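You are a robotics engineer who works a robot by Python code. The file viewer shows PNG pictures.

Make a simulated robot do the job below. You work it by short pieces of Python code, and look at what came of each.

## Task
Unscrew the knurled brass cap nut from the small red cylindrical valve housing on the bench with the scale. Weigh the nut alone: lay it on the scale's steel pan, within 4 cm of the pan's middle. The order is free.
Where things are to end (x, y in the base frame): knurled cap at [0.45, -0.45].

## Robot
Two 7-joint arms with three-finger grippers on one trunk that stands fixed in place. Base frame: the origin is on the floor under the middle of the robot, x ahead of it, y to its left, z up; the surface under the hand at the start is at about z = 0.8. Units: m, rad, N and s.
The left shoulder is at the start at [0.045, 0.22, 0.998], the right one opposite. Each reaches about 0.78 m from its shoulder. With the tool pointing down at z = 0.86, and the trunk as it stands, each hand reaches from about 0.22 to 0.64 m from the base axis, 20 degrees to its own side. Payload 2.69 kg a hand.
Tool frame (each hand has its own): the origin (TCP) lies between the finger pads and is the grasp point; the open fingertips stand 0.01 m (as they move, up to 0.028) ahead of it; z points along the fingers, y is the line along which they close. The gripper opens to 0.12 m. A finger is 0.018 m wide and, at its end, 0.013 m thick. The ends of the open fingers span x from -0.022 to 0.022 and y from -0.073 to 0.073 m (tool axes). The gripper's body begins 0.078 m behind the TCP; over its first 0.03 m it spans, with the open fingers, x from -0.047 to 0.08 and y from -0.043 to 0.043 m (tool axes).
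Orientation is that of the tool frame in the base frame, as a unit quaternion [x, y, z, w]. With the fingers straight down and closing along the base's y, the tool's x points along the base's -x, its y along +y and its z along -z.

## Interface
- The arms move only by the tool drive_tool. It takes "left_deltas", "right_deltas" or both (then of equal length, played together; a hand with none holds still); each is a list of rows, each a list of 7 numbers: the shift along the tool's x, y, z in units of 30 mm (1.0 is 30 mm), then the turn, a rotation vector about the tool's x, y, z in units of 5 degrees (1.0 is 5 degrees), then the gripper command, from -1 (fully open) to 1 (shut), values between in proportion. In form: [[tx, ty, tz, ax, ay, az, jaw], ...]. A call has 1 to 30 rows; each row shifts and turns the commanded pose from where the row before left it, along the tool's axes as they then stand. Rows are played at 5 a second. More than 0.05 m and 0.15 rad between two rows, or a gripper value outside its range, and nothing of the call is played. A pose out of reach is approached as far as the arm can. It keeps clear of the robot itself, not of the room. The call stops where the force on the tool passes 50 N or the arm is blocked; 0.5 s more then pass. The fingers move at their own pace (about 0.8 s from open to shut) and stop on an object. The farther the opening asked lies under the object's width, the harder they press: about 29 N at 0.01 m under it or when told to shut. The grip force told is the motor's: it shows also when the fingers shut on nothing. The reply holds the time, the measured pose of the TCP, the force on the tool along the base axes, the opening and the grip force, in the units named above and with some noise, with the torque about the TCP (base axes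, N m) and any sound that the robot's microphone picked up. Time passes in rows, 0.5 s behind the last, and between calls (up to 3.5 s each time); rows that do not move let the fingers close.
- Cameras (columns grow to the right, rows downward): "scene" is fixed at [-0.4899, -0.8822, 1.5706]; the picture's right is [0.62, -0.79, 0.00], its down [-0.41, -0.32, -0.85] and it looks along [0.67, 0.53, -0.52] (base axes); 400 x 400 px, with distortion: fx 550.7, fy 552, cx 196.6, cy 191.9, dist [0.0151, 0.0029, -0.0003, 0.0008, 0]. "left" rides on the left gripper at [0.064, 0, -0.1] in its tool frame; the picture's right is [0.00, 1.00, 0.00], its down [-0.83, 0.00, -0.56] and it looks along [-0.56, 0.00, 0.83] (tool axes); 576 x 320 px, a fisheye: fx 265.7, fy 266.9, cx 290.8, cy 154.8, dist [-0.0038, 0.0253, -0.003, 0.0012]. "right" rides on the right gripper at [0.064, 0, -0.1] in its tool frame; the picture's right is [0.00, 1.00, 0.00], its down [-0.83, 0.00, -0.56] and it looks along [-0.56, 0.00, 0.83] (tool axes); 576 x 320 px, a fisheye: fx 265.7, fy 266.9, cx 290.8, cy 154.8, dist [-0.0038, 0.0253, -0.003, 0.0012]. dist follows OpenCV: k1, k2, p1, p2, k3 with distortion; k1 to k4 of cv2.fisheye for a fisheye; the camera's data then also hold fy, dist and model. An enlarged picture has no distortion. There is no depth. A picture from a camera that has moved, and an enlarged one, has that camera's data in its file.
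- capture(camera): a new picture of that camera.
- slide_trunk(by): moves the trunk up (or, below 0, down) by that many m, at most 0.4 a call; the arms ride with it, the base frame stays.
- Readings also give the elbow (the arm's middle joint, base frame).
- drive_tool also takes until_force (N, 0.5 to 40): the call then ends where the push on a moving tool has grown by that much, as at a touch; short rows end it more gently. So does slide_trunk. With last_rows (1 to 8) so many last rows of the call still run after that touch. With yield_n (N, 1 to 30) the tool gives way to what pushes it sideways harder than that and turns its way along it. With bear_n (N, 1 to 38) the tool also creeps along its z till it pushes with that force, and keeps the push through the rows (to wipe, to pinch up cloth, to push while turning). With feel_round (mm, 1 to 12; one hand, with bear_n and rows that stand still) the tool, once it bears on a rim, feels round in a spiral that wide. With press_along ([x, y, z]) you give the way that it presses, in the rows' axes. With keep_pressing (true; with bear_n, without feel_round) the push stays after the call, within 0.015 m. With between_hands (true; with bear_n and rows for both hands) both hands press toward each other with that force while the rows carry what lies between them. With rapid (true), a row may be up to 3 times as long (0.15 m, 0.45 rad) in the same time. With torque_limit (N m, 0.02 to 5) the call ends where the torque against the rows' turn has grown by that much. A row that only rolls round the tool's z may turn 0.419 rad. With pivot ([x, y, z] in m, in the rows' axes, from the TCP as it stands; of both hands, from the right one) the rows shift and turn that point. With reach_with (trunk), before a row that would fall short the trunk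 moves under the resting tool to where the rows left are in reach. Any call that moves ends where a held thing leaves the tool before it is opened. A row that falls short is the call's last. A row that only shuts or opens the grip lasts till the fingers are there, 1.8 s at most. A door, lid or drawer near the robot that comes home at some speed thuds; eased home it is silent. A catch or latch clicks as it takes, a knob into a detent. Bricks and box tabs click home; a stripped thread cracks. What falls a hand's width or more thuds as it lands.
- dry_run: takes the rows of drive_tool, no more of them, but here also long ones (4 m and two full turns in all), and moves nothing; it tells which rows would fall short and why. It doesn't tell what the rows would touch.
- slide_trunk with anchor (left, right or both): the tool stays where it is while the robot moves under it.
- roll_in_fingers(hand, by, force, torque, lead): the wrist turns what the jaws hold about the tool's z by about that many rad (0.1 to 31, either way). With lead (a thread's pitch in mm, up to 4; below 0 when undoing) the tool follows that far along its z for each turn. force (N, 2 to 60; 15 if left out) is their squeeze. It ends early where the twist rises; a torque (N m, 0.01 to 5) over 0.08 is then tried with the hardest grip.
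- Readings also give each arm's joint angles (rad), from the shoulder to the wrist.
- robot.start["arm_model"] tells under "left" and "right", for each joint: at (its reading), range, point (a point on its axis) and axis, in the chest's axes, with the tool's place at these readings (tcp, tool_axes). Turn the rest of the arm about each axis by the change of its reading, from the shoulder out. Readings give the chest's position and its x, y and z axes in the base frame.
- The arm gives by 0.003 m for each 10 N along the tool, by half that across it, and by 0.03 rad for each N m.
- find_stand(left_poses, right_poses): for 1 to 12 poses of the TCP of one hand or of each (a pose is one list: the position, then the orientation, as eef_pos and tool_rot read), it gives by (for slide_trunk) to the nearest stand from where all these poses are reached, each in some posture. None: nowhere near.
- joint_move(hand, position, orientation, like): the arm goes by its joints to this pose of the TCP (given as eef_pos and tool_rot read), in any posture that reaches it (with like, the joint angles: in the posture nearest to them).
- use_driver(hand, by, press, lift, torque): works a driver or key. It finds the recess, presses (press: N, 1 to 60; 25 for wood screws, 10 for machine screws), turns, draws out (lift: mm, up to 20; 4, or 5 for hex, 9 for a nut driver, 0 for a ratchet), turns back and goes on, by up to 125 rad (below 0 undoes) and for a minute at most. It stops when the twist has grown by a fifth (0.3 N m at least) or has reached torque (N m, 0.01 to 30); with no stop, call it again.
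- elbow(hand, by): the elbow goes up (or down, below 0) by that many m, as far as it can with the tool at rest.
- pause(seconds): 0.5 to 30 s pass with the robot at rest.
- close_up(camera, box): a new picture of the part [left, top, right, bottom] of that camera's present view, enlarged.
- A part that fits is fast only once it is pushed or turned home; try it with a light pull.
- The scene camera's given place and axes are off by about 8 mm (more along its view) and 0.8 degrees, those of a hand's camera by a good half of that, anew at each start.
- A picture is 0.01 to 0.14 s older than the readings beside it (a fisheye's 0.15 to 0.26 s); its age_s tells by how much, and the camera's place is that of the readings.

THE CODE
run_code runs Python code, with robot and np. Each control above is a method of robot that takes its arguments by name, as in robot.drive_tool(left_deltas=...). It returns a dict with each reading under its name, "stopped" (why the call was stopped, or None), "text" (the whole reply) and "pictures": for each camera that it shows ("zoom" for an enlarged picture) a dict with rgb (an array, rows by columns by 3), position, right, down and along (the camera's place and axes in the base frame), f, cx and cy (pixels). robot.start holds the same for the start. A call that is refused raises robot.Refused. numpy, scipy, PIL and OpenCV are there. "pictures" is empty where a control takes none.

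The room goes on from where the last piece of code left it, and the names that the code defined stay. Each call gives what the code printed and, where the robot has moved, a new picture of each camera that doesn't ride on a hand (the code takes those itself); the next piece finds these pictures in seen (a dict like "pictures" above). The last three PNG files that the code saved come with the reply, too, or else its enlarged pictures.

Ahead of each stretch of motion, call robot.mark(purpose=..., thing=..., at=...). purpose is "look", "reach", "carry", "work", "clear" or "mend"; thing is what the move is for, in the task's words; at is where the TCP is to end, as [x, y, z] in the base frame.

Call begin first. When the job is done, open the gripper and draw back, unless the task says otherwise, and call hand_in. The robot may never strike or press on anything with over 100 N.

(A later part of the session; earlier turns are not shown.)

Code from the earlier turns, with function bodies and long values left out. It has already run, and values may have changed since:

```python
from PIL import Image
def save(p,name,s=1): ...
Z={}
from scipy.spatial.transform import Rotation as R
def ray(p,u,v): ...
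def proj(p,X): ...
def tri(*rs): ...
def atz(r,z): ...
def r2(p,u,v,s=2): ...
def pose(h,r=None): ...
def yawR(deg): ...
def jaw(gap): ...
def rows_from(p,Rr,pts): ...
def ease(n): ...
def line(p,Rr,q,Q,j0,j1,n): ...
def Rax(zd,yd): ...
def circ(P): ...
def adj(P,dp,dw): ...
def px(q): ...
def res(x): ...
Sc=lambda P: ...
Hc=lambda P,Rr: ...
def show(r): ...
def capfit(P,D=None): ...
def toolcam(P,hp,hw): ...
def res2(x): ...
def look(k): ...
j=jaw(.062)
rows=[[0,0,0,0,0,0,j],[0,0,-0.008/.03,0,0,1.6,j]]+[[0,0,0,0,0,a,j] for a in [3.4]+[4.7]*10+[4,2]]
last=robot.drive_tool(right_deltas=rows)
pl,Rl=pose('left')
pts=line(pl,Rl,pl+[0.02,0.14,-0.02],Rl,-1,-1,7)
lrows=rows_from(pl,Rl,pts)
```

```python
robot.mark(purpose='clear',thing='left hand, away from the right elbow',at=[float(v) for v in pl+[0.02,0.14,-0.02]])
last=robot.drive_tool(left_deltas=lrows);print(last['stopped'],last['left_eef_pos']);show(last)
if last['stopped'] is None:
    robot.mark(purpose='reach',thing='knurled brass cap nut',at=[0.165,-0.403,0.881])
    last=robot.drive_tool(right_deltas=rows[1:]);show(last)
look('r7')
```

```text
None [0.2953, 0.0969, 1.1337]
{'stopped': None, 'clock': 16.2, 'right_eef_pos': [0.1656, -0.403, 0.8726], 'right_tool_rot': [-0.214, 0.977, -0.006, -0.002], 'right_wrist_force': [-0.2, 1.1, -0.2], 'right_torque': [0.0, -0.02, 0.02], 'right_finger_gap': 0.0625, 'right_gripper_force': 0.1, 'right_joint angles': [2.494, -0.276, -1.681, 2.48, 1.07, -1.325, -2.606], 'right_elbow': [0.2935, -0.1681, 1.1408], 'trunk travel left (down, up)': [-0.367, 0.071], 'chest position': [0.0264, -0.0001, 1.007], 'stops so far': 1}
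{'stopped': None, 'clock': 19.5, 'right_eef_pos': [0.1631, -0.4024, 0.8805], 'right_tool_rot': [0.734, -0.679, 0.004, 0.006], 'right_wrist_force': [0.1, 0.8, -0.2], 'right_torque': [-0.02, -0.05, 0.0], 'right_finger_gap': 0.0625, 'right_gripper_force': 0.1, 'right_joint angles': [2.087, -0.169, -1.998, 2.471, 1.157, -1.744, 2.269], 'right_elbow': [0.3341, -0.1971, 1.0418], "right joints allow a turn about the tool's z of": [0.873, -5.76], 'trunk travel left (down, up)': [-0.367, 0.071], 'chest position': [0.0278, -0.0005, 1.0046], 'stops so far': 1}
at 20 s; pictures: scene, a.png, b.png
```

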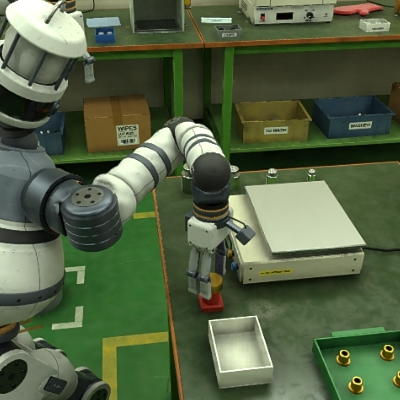

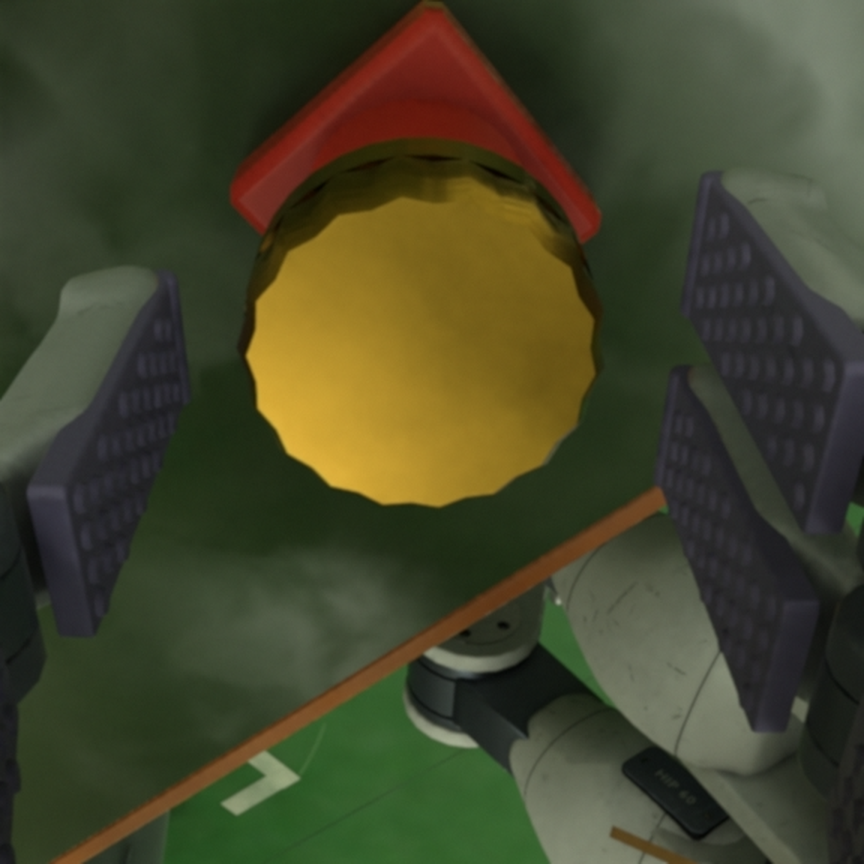

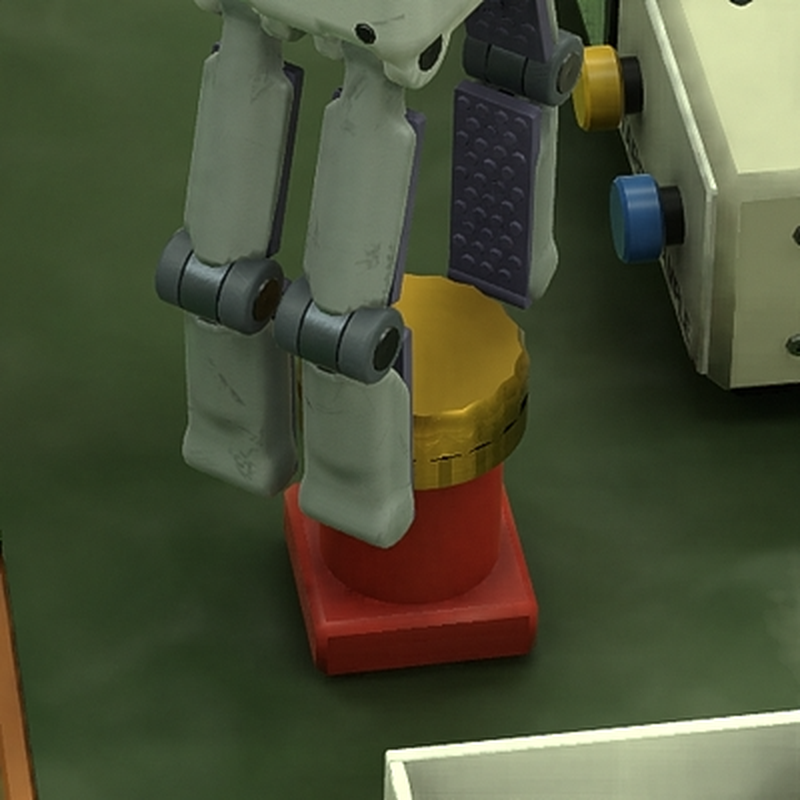

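```python
robot.mark(purpose='work',thing='knurled brass cap nut',at=[0.165,-0.402,0.881])
G=jaw(.03)
last=robot.drive_tool(right_deltas=[[0,-0.0012/.03,0,0,0,0,jaw(.052)],[0,0,0,0,0,0,G]]);show(last)
if last['stopped'] is None:
    last=robot.drive_tool(right_deltas=[[0,0,0,0,0,0,G]]*4+[[0,0,0,0,0,-a,G] for a in [1,2]+[2.8]*18+[1.8,0.8]],bear_n=15,keep_pressing=True);show(last)
look('r8')
```

```text
{'stopped': None, 'clock': 20.4, 'right_eef_pos': [0.1667, -0.4027, 0.8795], 'right_tool_rot': [0.736, -0.677, 0.003, 0.007], 'right_wrist_force': [1.1, -0.5, 0.2], 'right_torque': [0.0, 0.0, -0.01], 'right_finger_gap': 0.0446, 'right_gripper_force': 28.7, 'right_joint angles': [2.084, -0.173, -1.995, 2.47, 1.162, -1.745, 2.274], 'right_elbow': [0.3321, -0.1971, 1.0391], "right joints allow a turn about the tool's z of": [0.698, -5.76], 'trunk travel left (down, up)': [-0.367, 0.071], 'chest position': [0.0279, -0.0005, 1.0046], 'stops so far': 1}
{'stopped': None, 'clock': 26.0, 'right_eef_pos': [0.1676, -0.4007, 0.8832], 'right_tool_rot': [-0.129, 0.992, -0.005, 0.002], 'right_wrist_force': [3.3, 0.9, 17.4], 'right_still pressing with': 15, 'right_torque': [0.24, -0.06, -0.03], 'right_finger_gap': 0.0441, 'right_gripper_force': 28.8, 'right_joint angles': [2.985, -0.271, -1.361, 2.464, 0.775, -0.963, -2.087], 'right_elbow': [0.2057, -0.1697, 1.2369], "right joints allow a turn about the tool's z of": [5.585, -0.873], 'trunk travel left (down, up)': [-0.367, 0.071], 'chest position': [0.0278, 0.0005, 1.0061], 'stops so far': 1}
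at 26 s; pictures: scene, a.png, b.png
```

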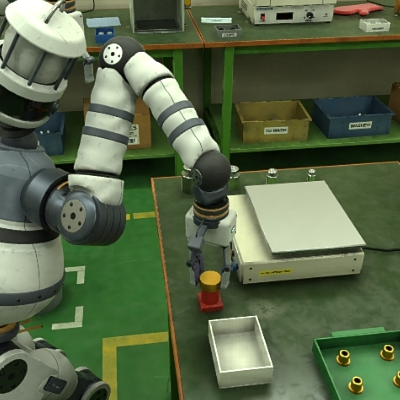

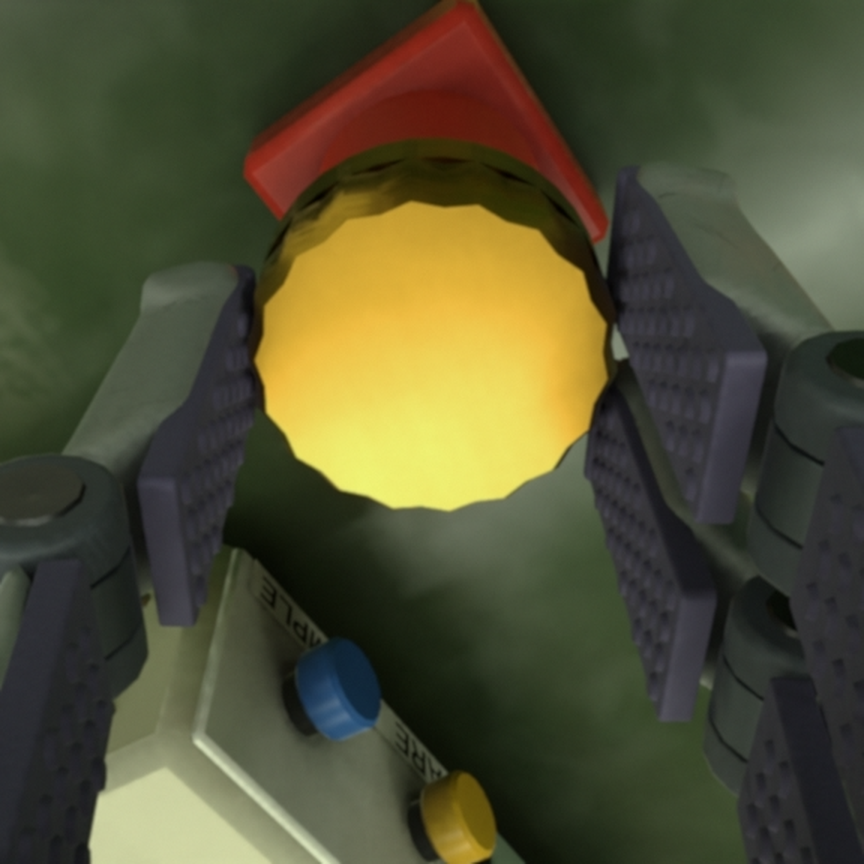

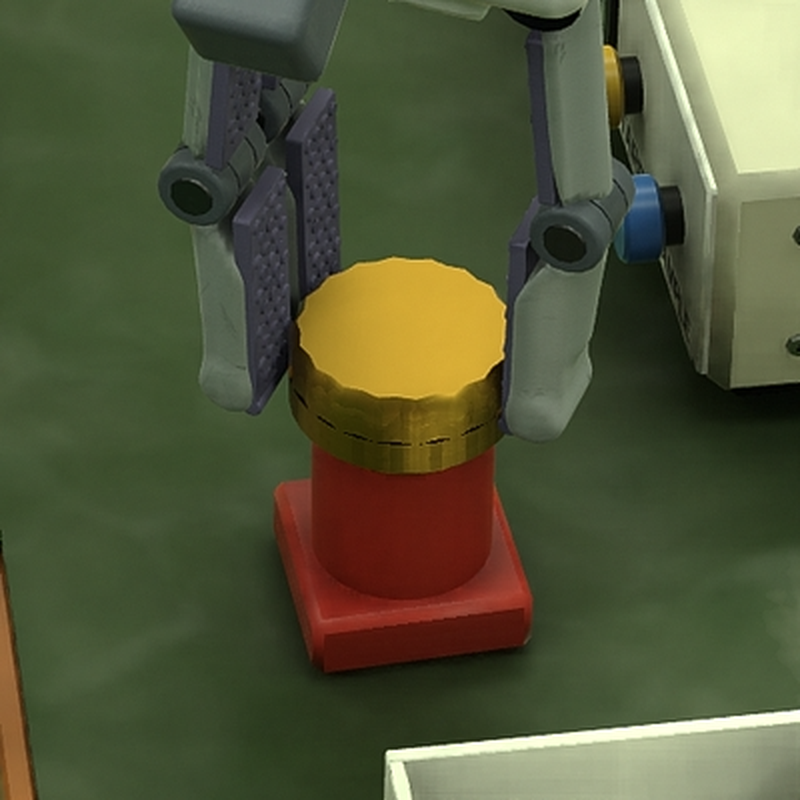

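```python
last=robot.drive_tool(right_deltas=[[0,0,0,0,0,-a,G] for a in [1.2,2.4,2.4,1.2]],bear_n=12,keep_pressing=True);show(last)
look('r9')
def heights(P):
    im=np.asarray(P['rgb']).astype(float)
    red=(im[...,0]>1.9*im[...,1])&(im[...,0]>50);red[:200]=0
    top=(im[...,0]>150)&(im[...,2]<90)&(im[...,1]>100);top[:,275:]=0
    ys,xs=np.nonzero(top);yb=[np.nonzero(red[:,c])[0].max() for c in range(175,245) if red[:,c].any()]
    return ys.mean(),np.mean(yb),np.mean(yb)-ys.mean()
for k in('r6s','r8s','r9s'):print(k,heights(Z[k]))
```

```text
{'stopped': None, 'clock': 27.2, 'right_eef_pos': [0.1671, -0.4007, 0.8833], 'right_tool_rot': [-0.429, 0.904, -0.006, -0.003], 'right_wrist_force': [2.3, 3.2, 11.5], 'right_still pressing with': 12, 'right_torque': [0.08, -0.06, -0.05], 'right_finger_gap': 0.0441, 'right_gripper_force': 28.5, 'right_joint angles': [2.985, -0.274, -1.36, 2.463, 0.77, -0.962, -2.705], 'right_elbow': [0.2038, -0.1661, 1.2381], "right joints allow a turn about the tool's z of": [6.283, -0.175], 'trunk travel left (down, up)': [-0.367, 0.071], 'chest position': [0.0279, 0.0004, 1.006], 'stops so far': 1}
r6s (np.float64(172.87480916030535), np.float64(330.5857142857143), np.float64(157.71090512540894))
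r8s (np.float64(177.32401862940785), np.float64(328.5857142857143), np.float64(151.26169565630644))
r9s (np.float64(180.9702313541498), np.float64(329.1), np.float64(148.12976864585022))
at 27 s; pictures: scene, a.png, b.png
```

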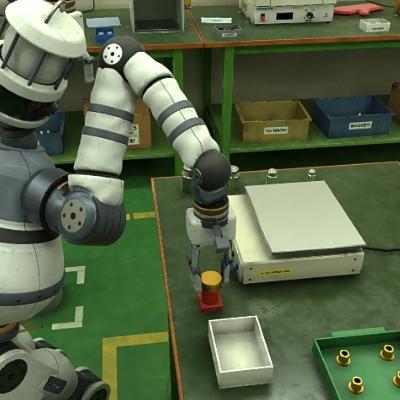

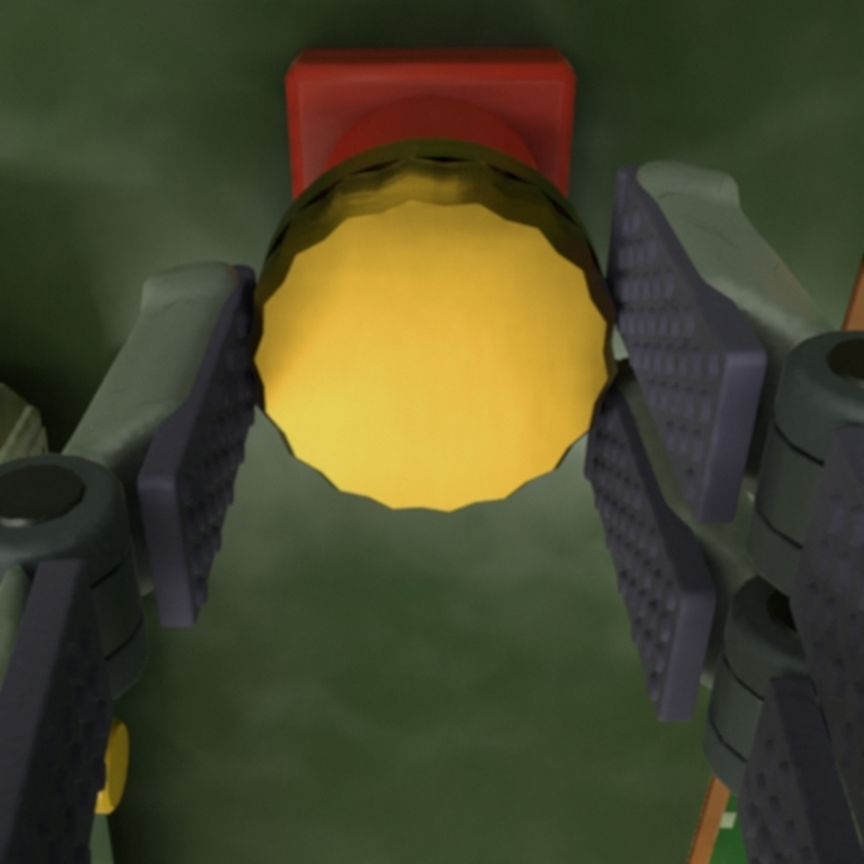

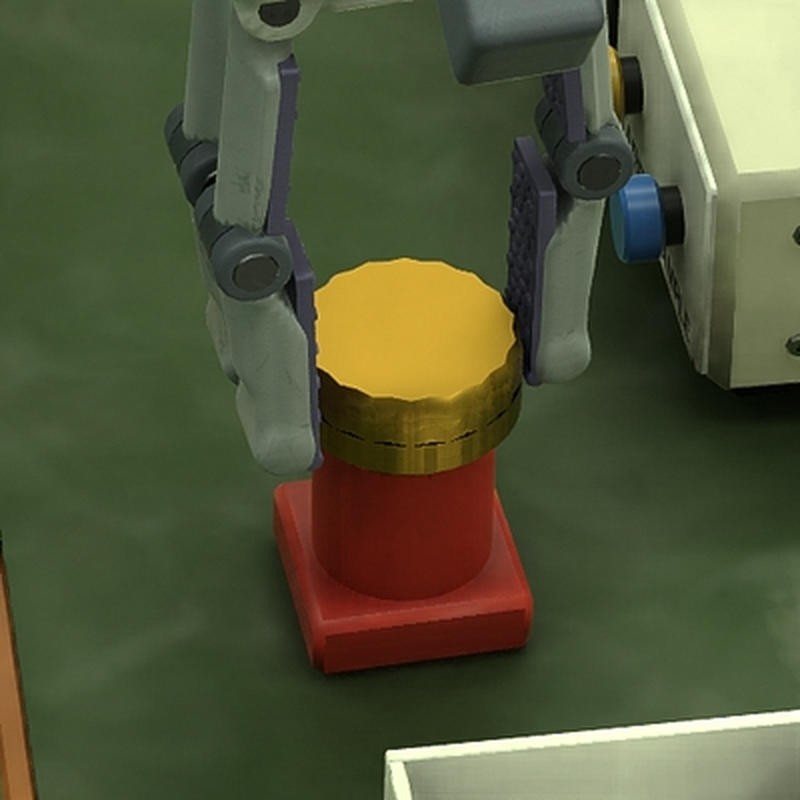

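```python
robot.mark(purpose='carry',thing='knurled brass cap nut',at=[0.167,-0.4007,0.892])
last=robot.drive_tool(right_deltas=[[0,0,-d/30,0,0,0,G] for d in (2,2,2,2)]);show(last)
look('r10')
```

```text
{'stopped': None, 'clock': 28.4, 'right_eef_pos': [0.1643, -0.4011, 0.8864], 'right_tool_rot': [-0.429, 0.903, -0.006, -0.005], 'right_wrist_force': [0.0, 0.2, -1.0], 'right_torque': [-0.03, -0.02, 0.02], 'right_finger_gap': 0.0441, 'right_gripper_force': 29.2, 'right_joint angles': [2.918, -0.298, -1.424, 2.461, 0.805, -1.025, -2.763], 'right_elbow': [0.2207, -0.1617, 1.223], "right joints allow a turn about the tool's z of": [6.283, -0.175], 'trunk travel left (down, up)': [-0.366, 0.071], 'chest position': [0.0271, -0.0009, 1.0046], 'stops so far': 1}
at 28 s; pictures: scene, a.png, b.png
```

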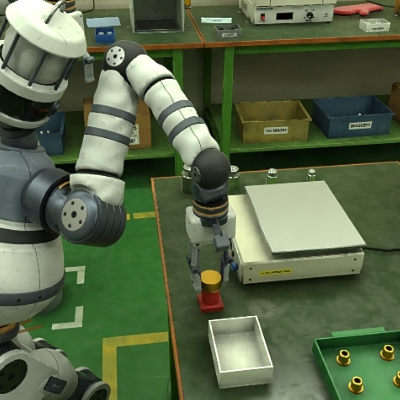

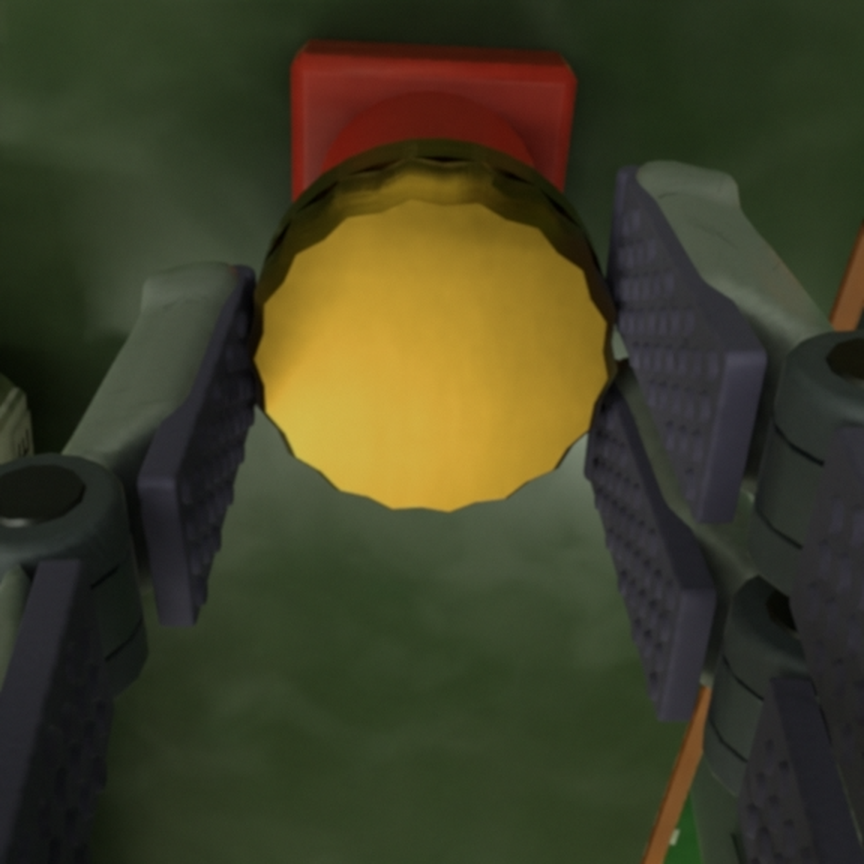

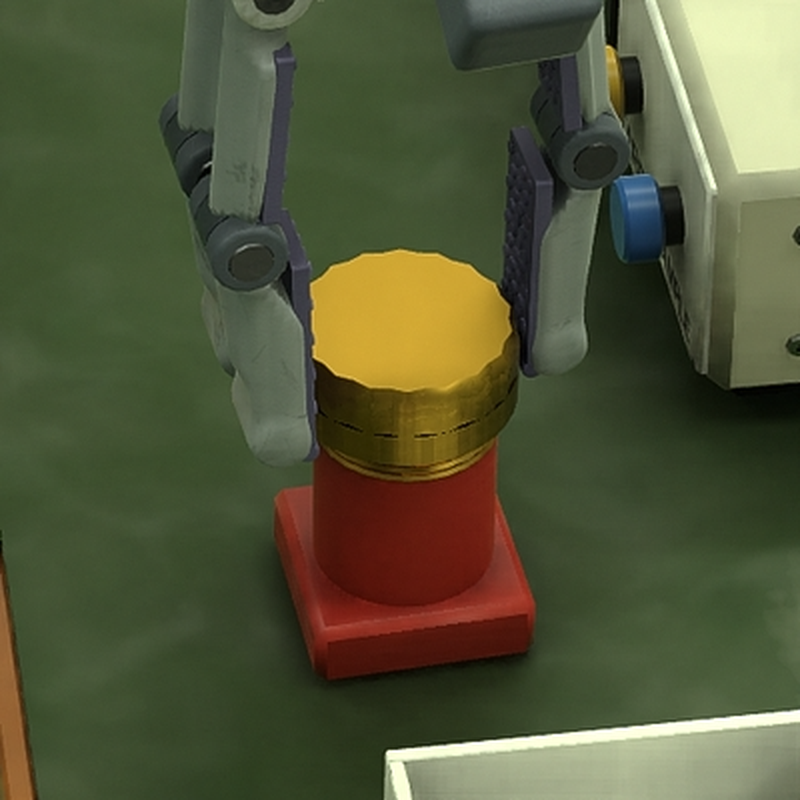

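```python
robot.mark(purpose='carry',thing='knurled brass cap nut',at=[0.448,-0.447,0.917])
last=robot.drive_tool(right_deltas=[[0,0,-d/30,0,0,0,G] for d in (2,3,3,4,5,7,8)]);show(last)
look('r11')
```

```text
{'stopped': None, 'clock': 30.2, 'right_eef_pos': [0.1656, -0.4019, 0.9182], 'right_tool_rot': [-0.429, 0.903, -0.005, -0.006], 'right_wrist_force': [0.8, 0.6, 0.1], 'right_torque': [-0.04, 0.05, -0.03], 'right_finger_gap': 0.0441, 'right_gripper_force': 29.0, 'right_joint angles': [2.848, -0.353, -1.566, 2.395, 0.763, -1.201, -2.773], 'right_elbow': [0.2299, -0.147, 1.2144], "right joints allow a turn about the tool's z of": [6.283, -0.175], 'trunk travel left (down, up)': [-0.366, 0.071], 'chest position': [0.0271, -0.0009, 1.0048], 'stops so far': 1}
at 30 s; pictures: scene, a.png, b.png
```

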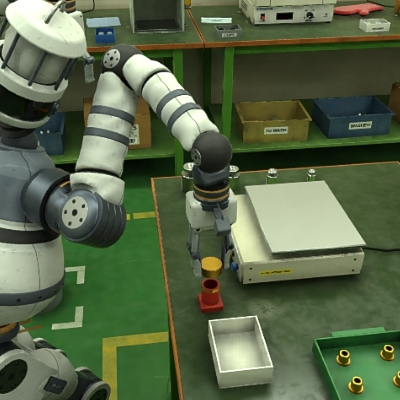

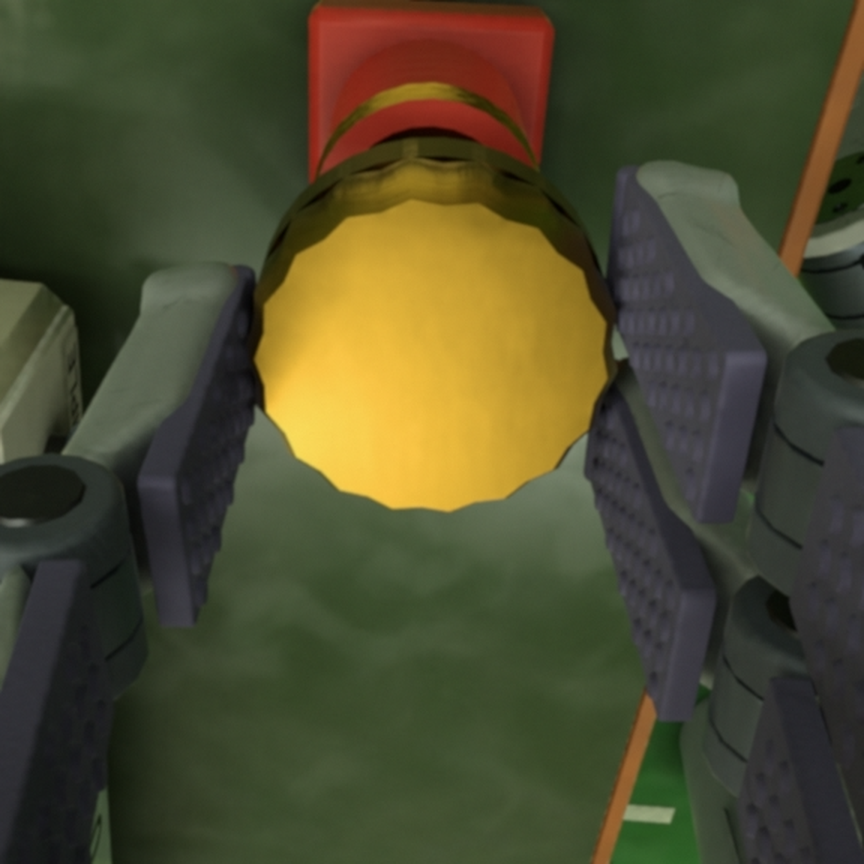

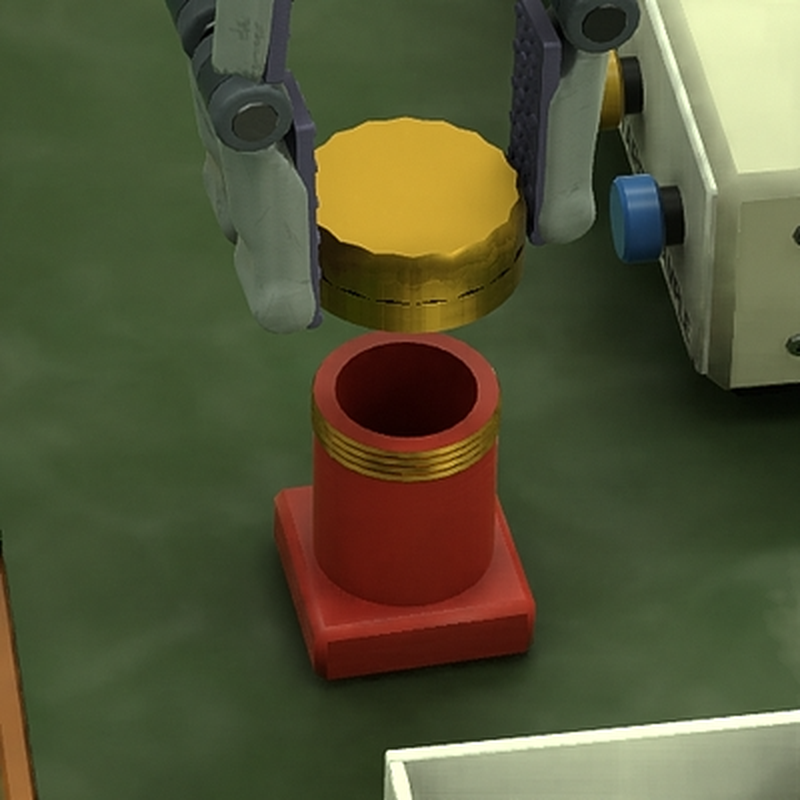

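```python
p,Rr=pose('right');q=np.array([0.448,-0.447,0.937]);Q=yawR(35)
c1=p+[0.02,0,0.075];c2=q+[-0.03,0.005,0.055];w=(Rr.inv()*Q).as_rotvec()
pts=[((1-s)**3*p+3*s*(1-s)**2*c1+3*s*s*(1-s)*c2+s**3*q,Rr*R.from_rotvec(w*s),G) for s in ease(15)]
rows=rows_from(p,Rr,pts);print(np.array([a[0] for a in pts]),max(np.linalg.norm(r[:3])*.03 for r in rows))
t=robot.dry_run(right_deltas=rows+[[0,0,1,0,0,0,G]])['text'];print(t)
if 'every row is in reach' in t:
    robot.mark(purpose='carry',thing='knurled brass cap nut',at=[0.448,-0.447,0.917])
    last=robot.drive_tool(right_deltas=rows);show(last)
    r=robot.close_up(camera='scene',box=[190,140,390,340]);save(r['pictures']['zoom'],'a.png',2)
    r=robot.capture(camera='right');save(r['pictures']['right'],'b.png',2)
```

```text
[[ 0.1665 -0.4019  0.921 ]
 [ 0.17   -0.4022  0.9286]
 [ 0.1783 -0.4031  0.9392]
 [ 0.1935 -0.4052  0.9508]
 [ 0.2168 -0.4087  0.9616]
 [ 0.2476 -0.4135  0.9701]
 [ 0.2839 -0.4194  0.9752]
 [ 0.3223 -0.4258  0.9765]
 [ 0.3592 -0.432   0.9741]
 [ 0.3911 -0.4373  0.9685]
 [ 0.4158 -0.4415  0.9609]
 [ 0.4325 -0.4444  0.9524]
 [ 0.4422 -0.446   0.9446]
 [ 0.4468 -0.4468  0.9391]
 [ 0.448  -0.447   0.937 ]] 0.038994786336722584
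every row is in reach
{'stopped': None, 'clock': 33.6, 'right_eef_pos': [0.4484, -0.4473, 0.9398], 'right_tool_rot': [-0.304, 0.953, 0.001, 0.004], 'right_wrist_force': [0.5, -0.5, -0.1], 'right_torque': [0.0, -0.03, 0.02], 'right_finger_gap': 0.0441, 'right_gripper_force': 28.7, 'right_joint angles': [2.47, -0.101, -1.408, 1.241, 1.087, -1.634, -1.73], 'right_elbow': [0.3069, -0.219, 1.1299], "right joints allow a turn about the tool's z of": [4.712, -1.745], 'trunk travel left (down, up)': [-0.366, 0.071], 'chest position': [0.0273, -0.001, 1.0045], 'stops so far': 1}
at 34 s; pictures: scene, a.png, b.png
```

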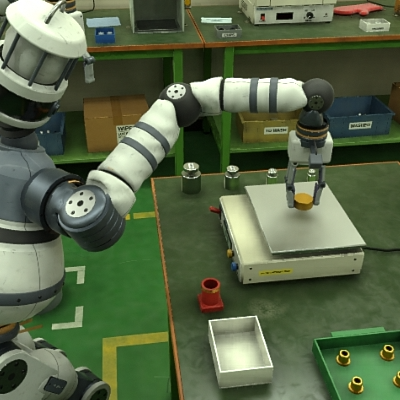

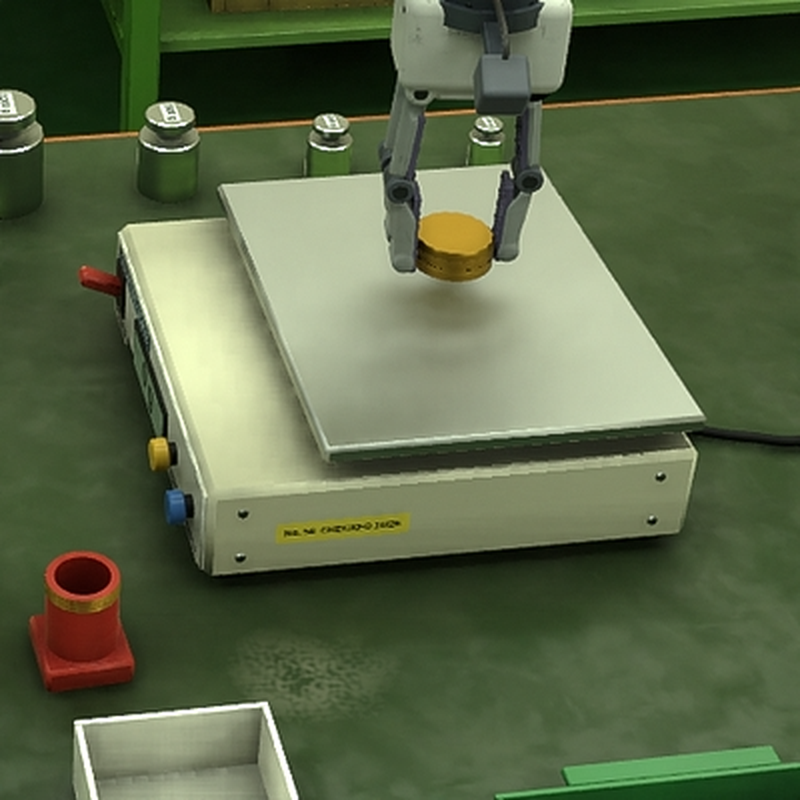

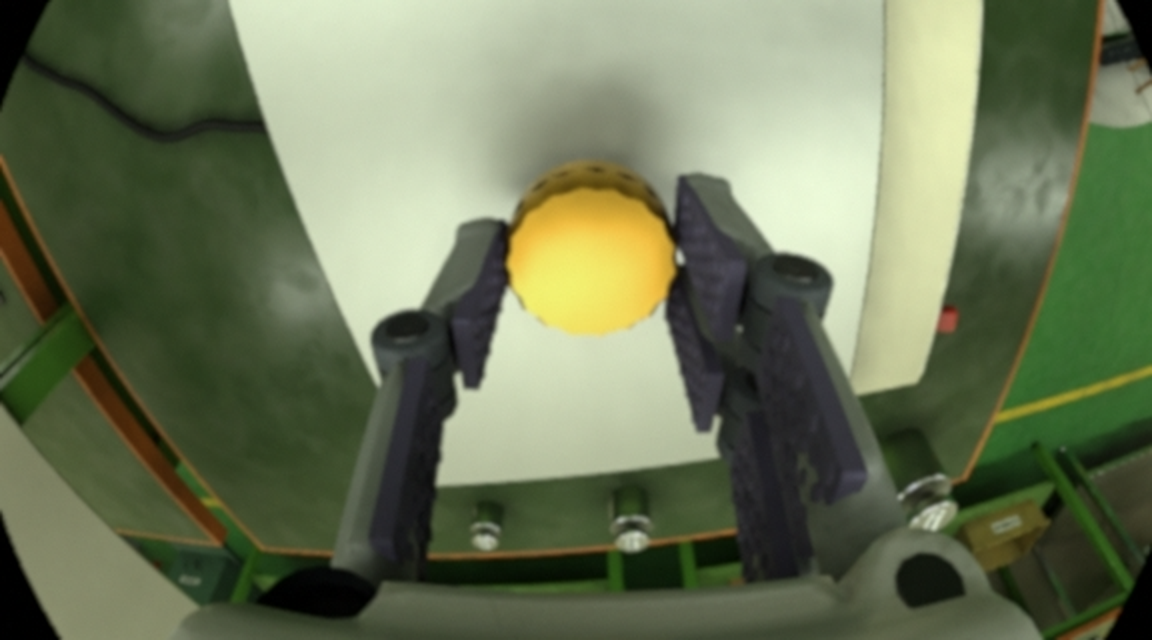

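```python
last=robot.drive_tool(right_deltas=[[0,0,d/30,0,0,0,G] for d in [4,5,4,3]+[2]*10],until_force=2.5);show(last)
r=robot.close_up(camera='scene',box=[265,165,345,245]);save(r['pictures']['zoom'],'a.png',2)
```

```text
{'stopped': "stopped in row 9 (right hand): the force on the tool changed by as much as was asked; the commanded pose now lies on the row's line, as far along as the tool got", 'clock': 35.9, 'right_eef_pos': [0.449, -0.4467, 0.9184], 'right_tool_rot': [-0.3, 0.954, 0.001, 0.004], 'right_wrist_force': [-0.1, 0.0, 1.8], 'right_torque': [-0.06, 0.02, 0.0], 'right_finger_gap': 0.0441, 'right_gripper_force': 29.1, 'right_joint angles': [2.447, -0.113, -1.379, 1.286, 1.1, -1.58, -1.738], 'right_elbow': [0.31, -0.2141, 1.1226], "right joints allow a turn about the tool's z of": [4.712, -1.745], 'trunk travel left (down, up)': [-0.366, 0.072], 'chest position': [0.0272, -0.0008, 1.0045], 'stops so far': 1, 'stopped in row 9 (right hand)': "the force on the tool changed by as much as was asked; the commanded pose now lies on the row's line, as far along as the tool got"}
at 36 s; pictures: scene, a.png
```

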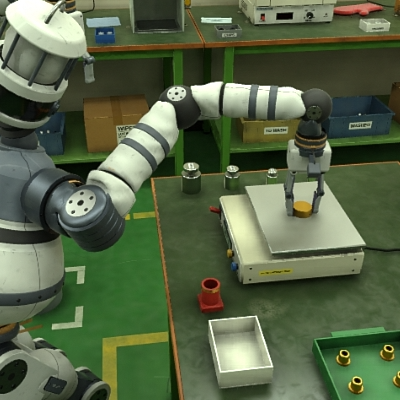

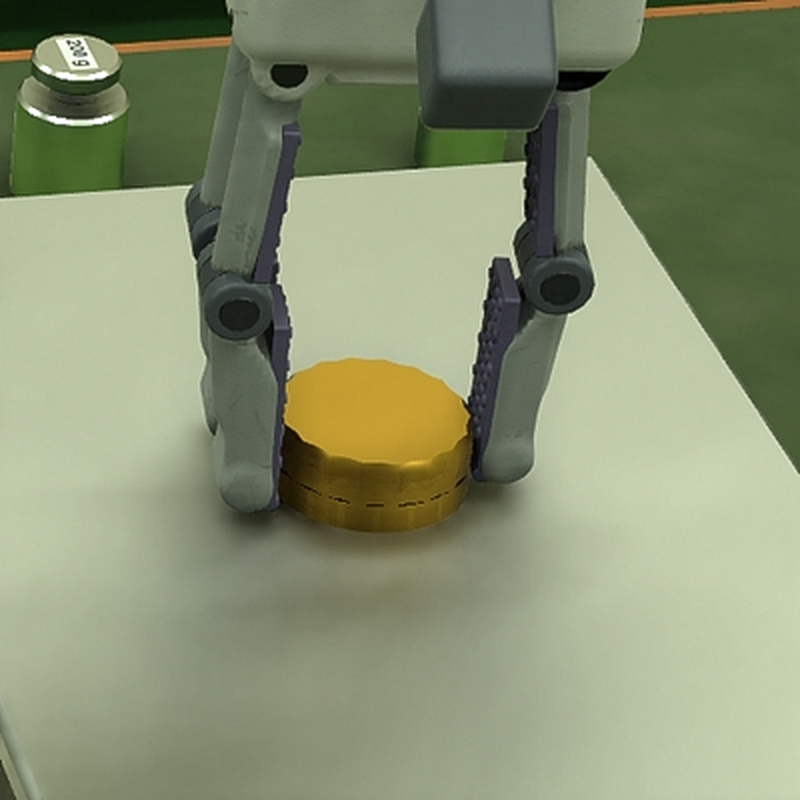

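```python
p,Rr=pose('right');q=np.array([0.415,-0.435,1.05])
robot.mark(purpose='clear',thing='knurled brass cap nut',at=[float(v) for v in q])
c1=p+[0,0,0.08]
pts=[(p,Rr,jaw(.075))]+[((1-s)**2*p+2*s*(1-s)*c1+s*s*q,Rr,jaw(min(.12,.075+.09*s))) for s in ease(7)]
last=robot.drive_tool(right_deltas=rows_from(p,Rr,pts));show(last)
last=robot.pause(seconds=1.0)
r=robot.close_up(camera='scene',box=[190,140,390,340]);Z['e']=r['pictures']['zoom'];save(Z['e'],'a.png',2)
r=robot.close_up(camera='scene',box=[200,205,255,260]);save(r['pictures']['zoom'],'b.png',2)
PL=robot.capture(camera='left')['pictures']['left'];u,v=proj(PL,[0.33,-0.315,0.84]);print(u,v)
r=robot.close_up(camera='left',box=[max(0,int(u-45)),max(0,int(v-45)),int(u+45),int(v+45)]);Image.fromarray(np.asarray(r['pictures']['zoom']['rgb']).astype('uint8')).rotate(180).save('c.png')
```

```text
{'stopped': None, 'clock': 38.4, 'right_eef_pos': [0.4133, -0.4339, 1.0484], 'right_tool_rot': [-0.3, 0.954, 0.001, 0.004], 'right_wrist_force': [-1.0, -0.4, -0.3], 'right_torque': [0.03, 0.01, 0.0], 'right_finger_gap': 0.1194, 'right_gripper_force': 0.1, 'right_joint angles': [2.679, -0.098, -1.471, 1.134, 0.93, -1.829, -1.693], 'right_elbow': [0.2707, -0.2189, 1.1833], "right joints allow a turn about the tool's z of": [4.712, -1.571], 'trunk travel left (down, up)': [-0.366, 0.072], 'chest position': [0.0274, -0.001, 1.0041], 'stops so far': 1}
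74.552178933878 83.36526578470372
at 39 s; pictures: scene, a.png, b.png, c.png
```

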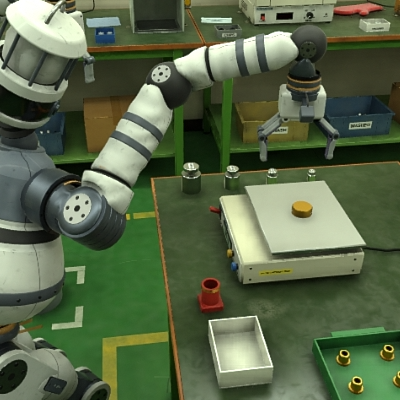

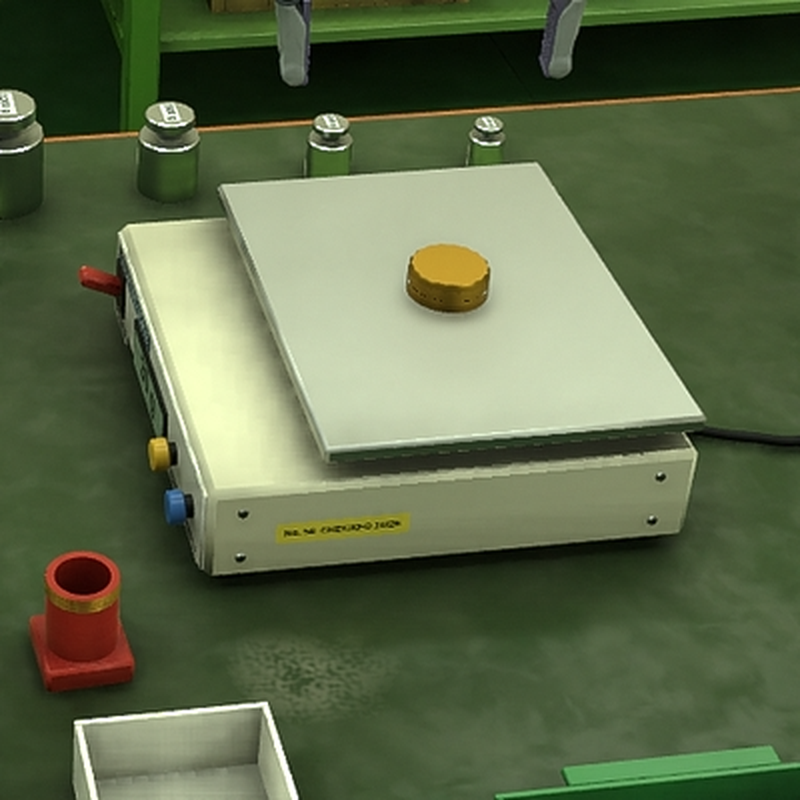

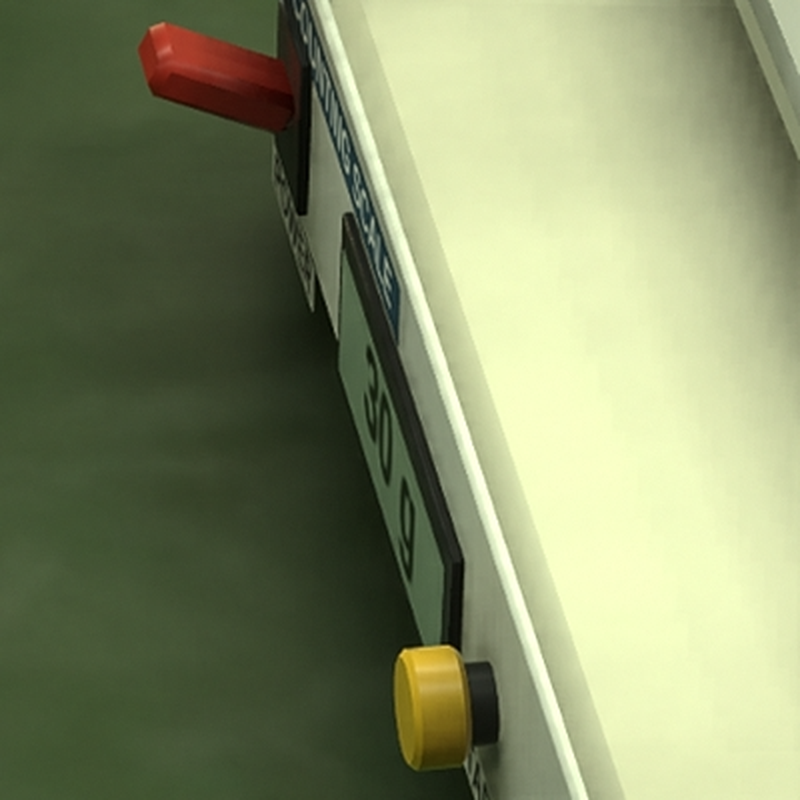

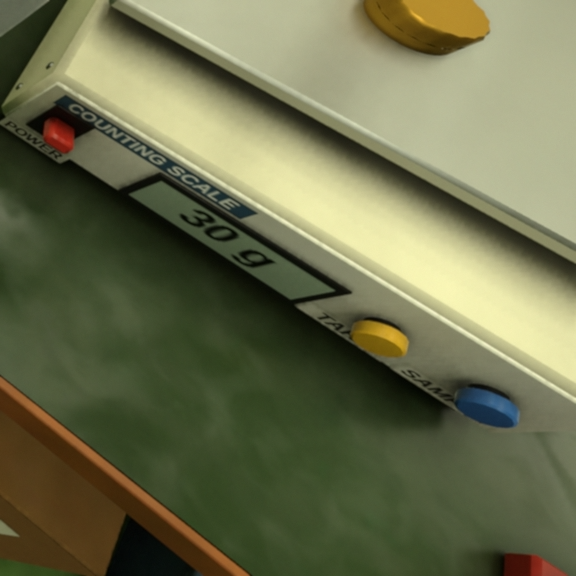

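```python
E=Sc(Z['e'])
mid=np.array([atz(r2(E,*q),0.888) for q in [(219,186),(538,163),(705,419),(328,450)]]).mean(0)
cap=atz(r2(E,448,264),0.888+0.0176);print(mid,cap,np.linalg.norm((cap-mid)[:2]))
for P,qs in [(Z['s'],[(297,607),(530,587)]),(Z['r11s'],[(328,679),(528,655)])]:
    a,b=[atz(r2(Sc(P),*q),0.803) for q in qs];print((a+b)/2,np.degrees(np.arctan2(*(b-a)[1::-1])))
```

```text
[ 0.4452 -0.4439  0.888 ] [ 0.4477 -0.4439  0.9056] 0.0025501225460749337
[ 0.1486 -0.4171  0.803 ] -46.00862431066021
[ 0.1516 -0.4188  0.803 ] -43.37502364247521
at 39 s; pictures: none, as the robot has not moved
```

Request:
hand_in()

```text
Handed in.
```

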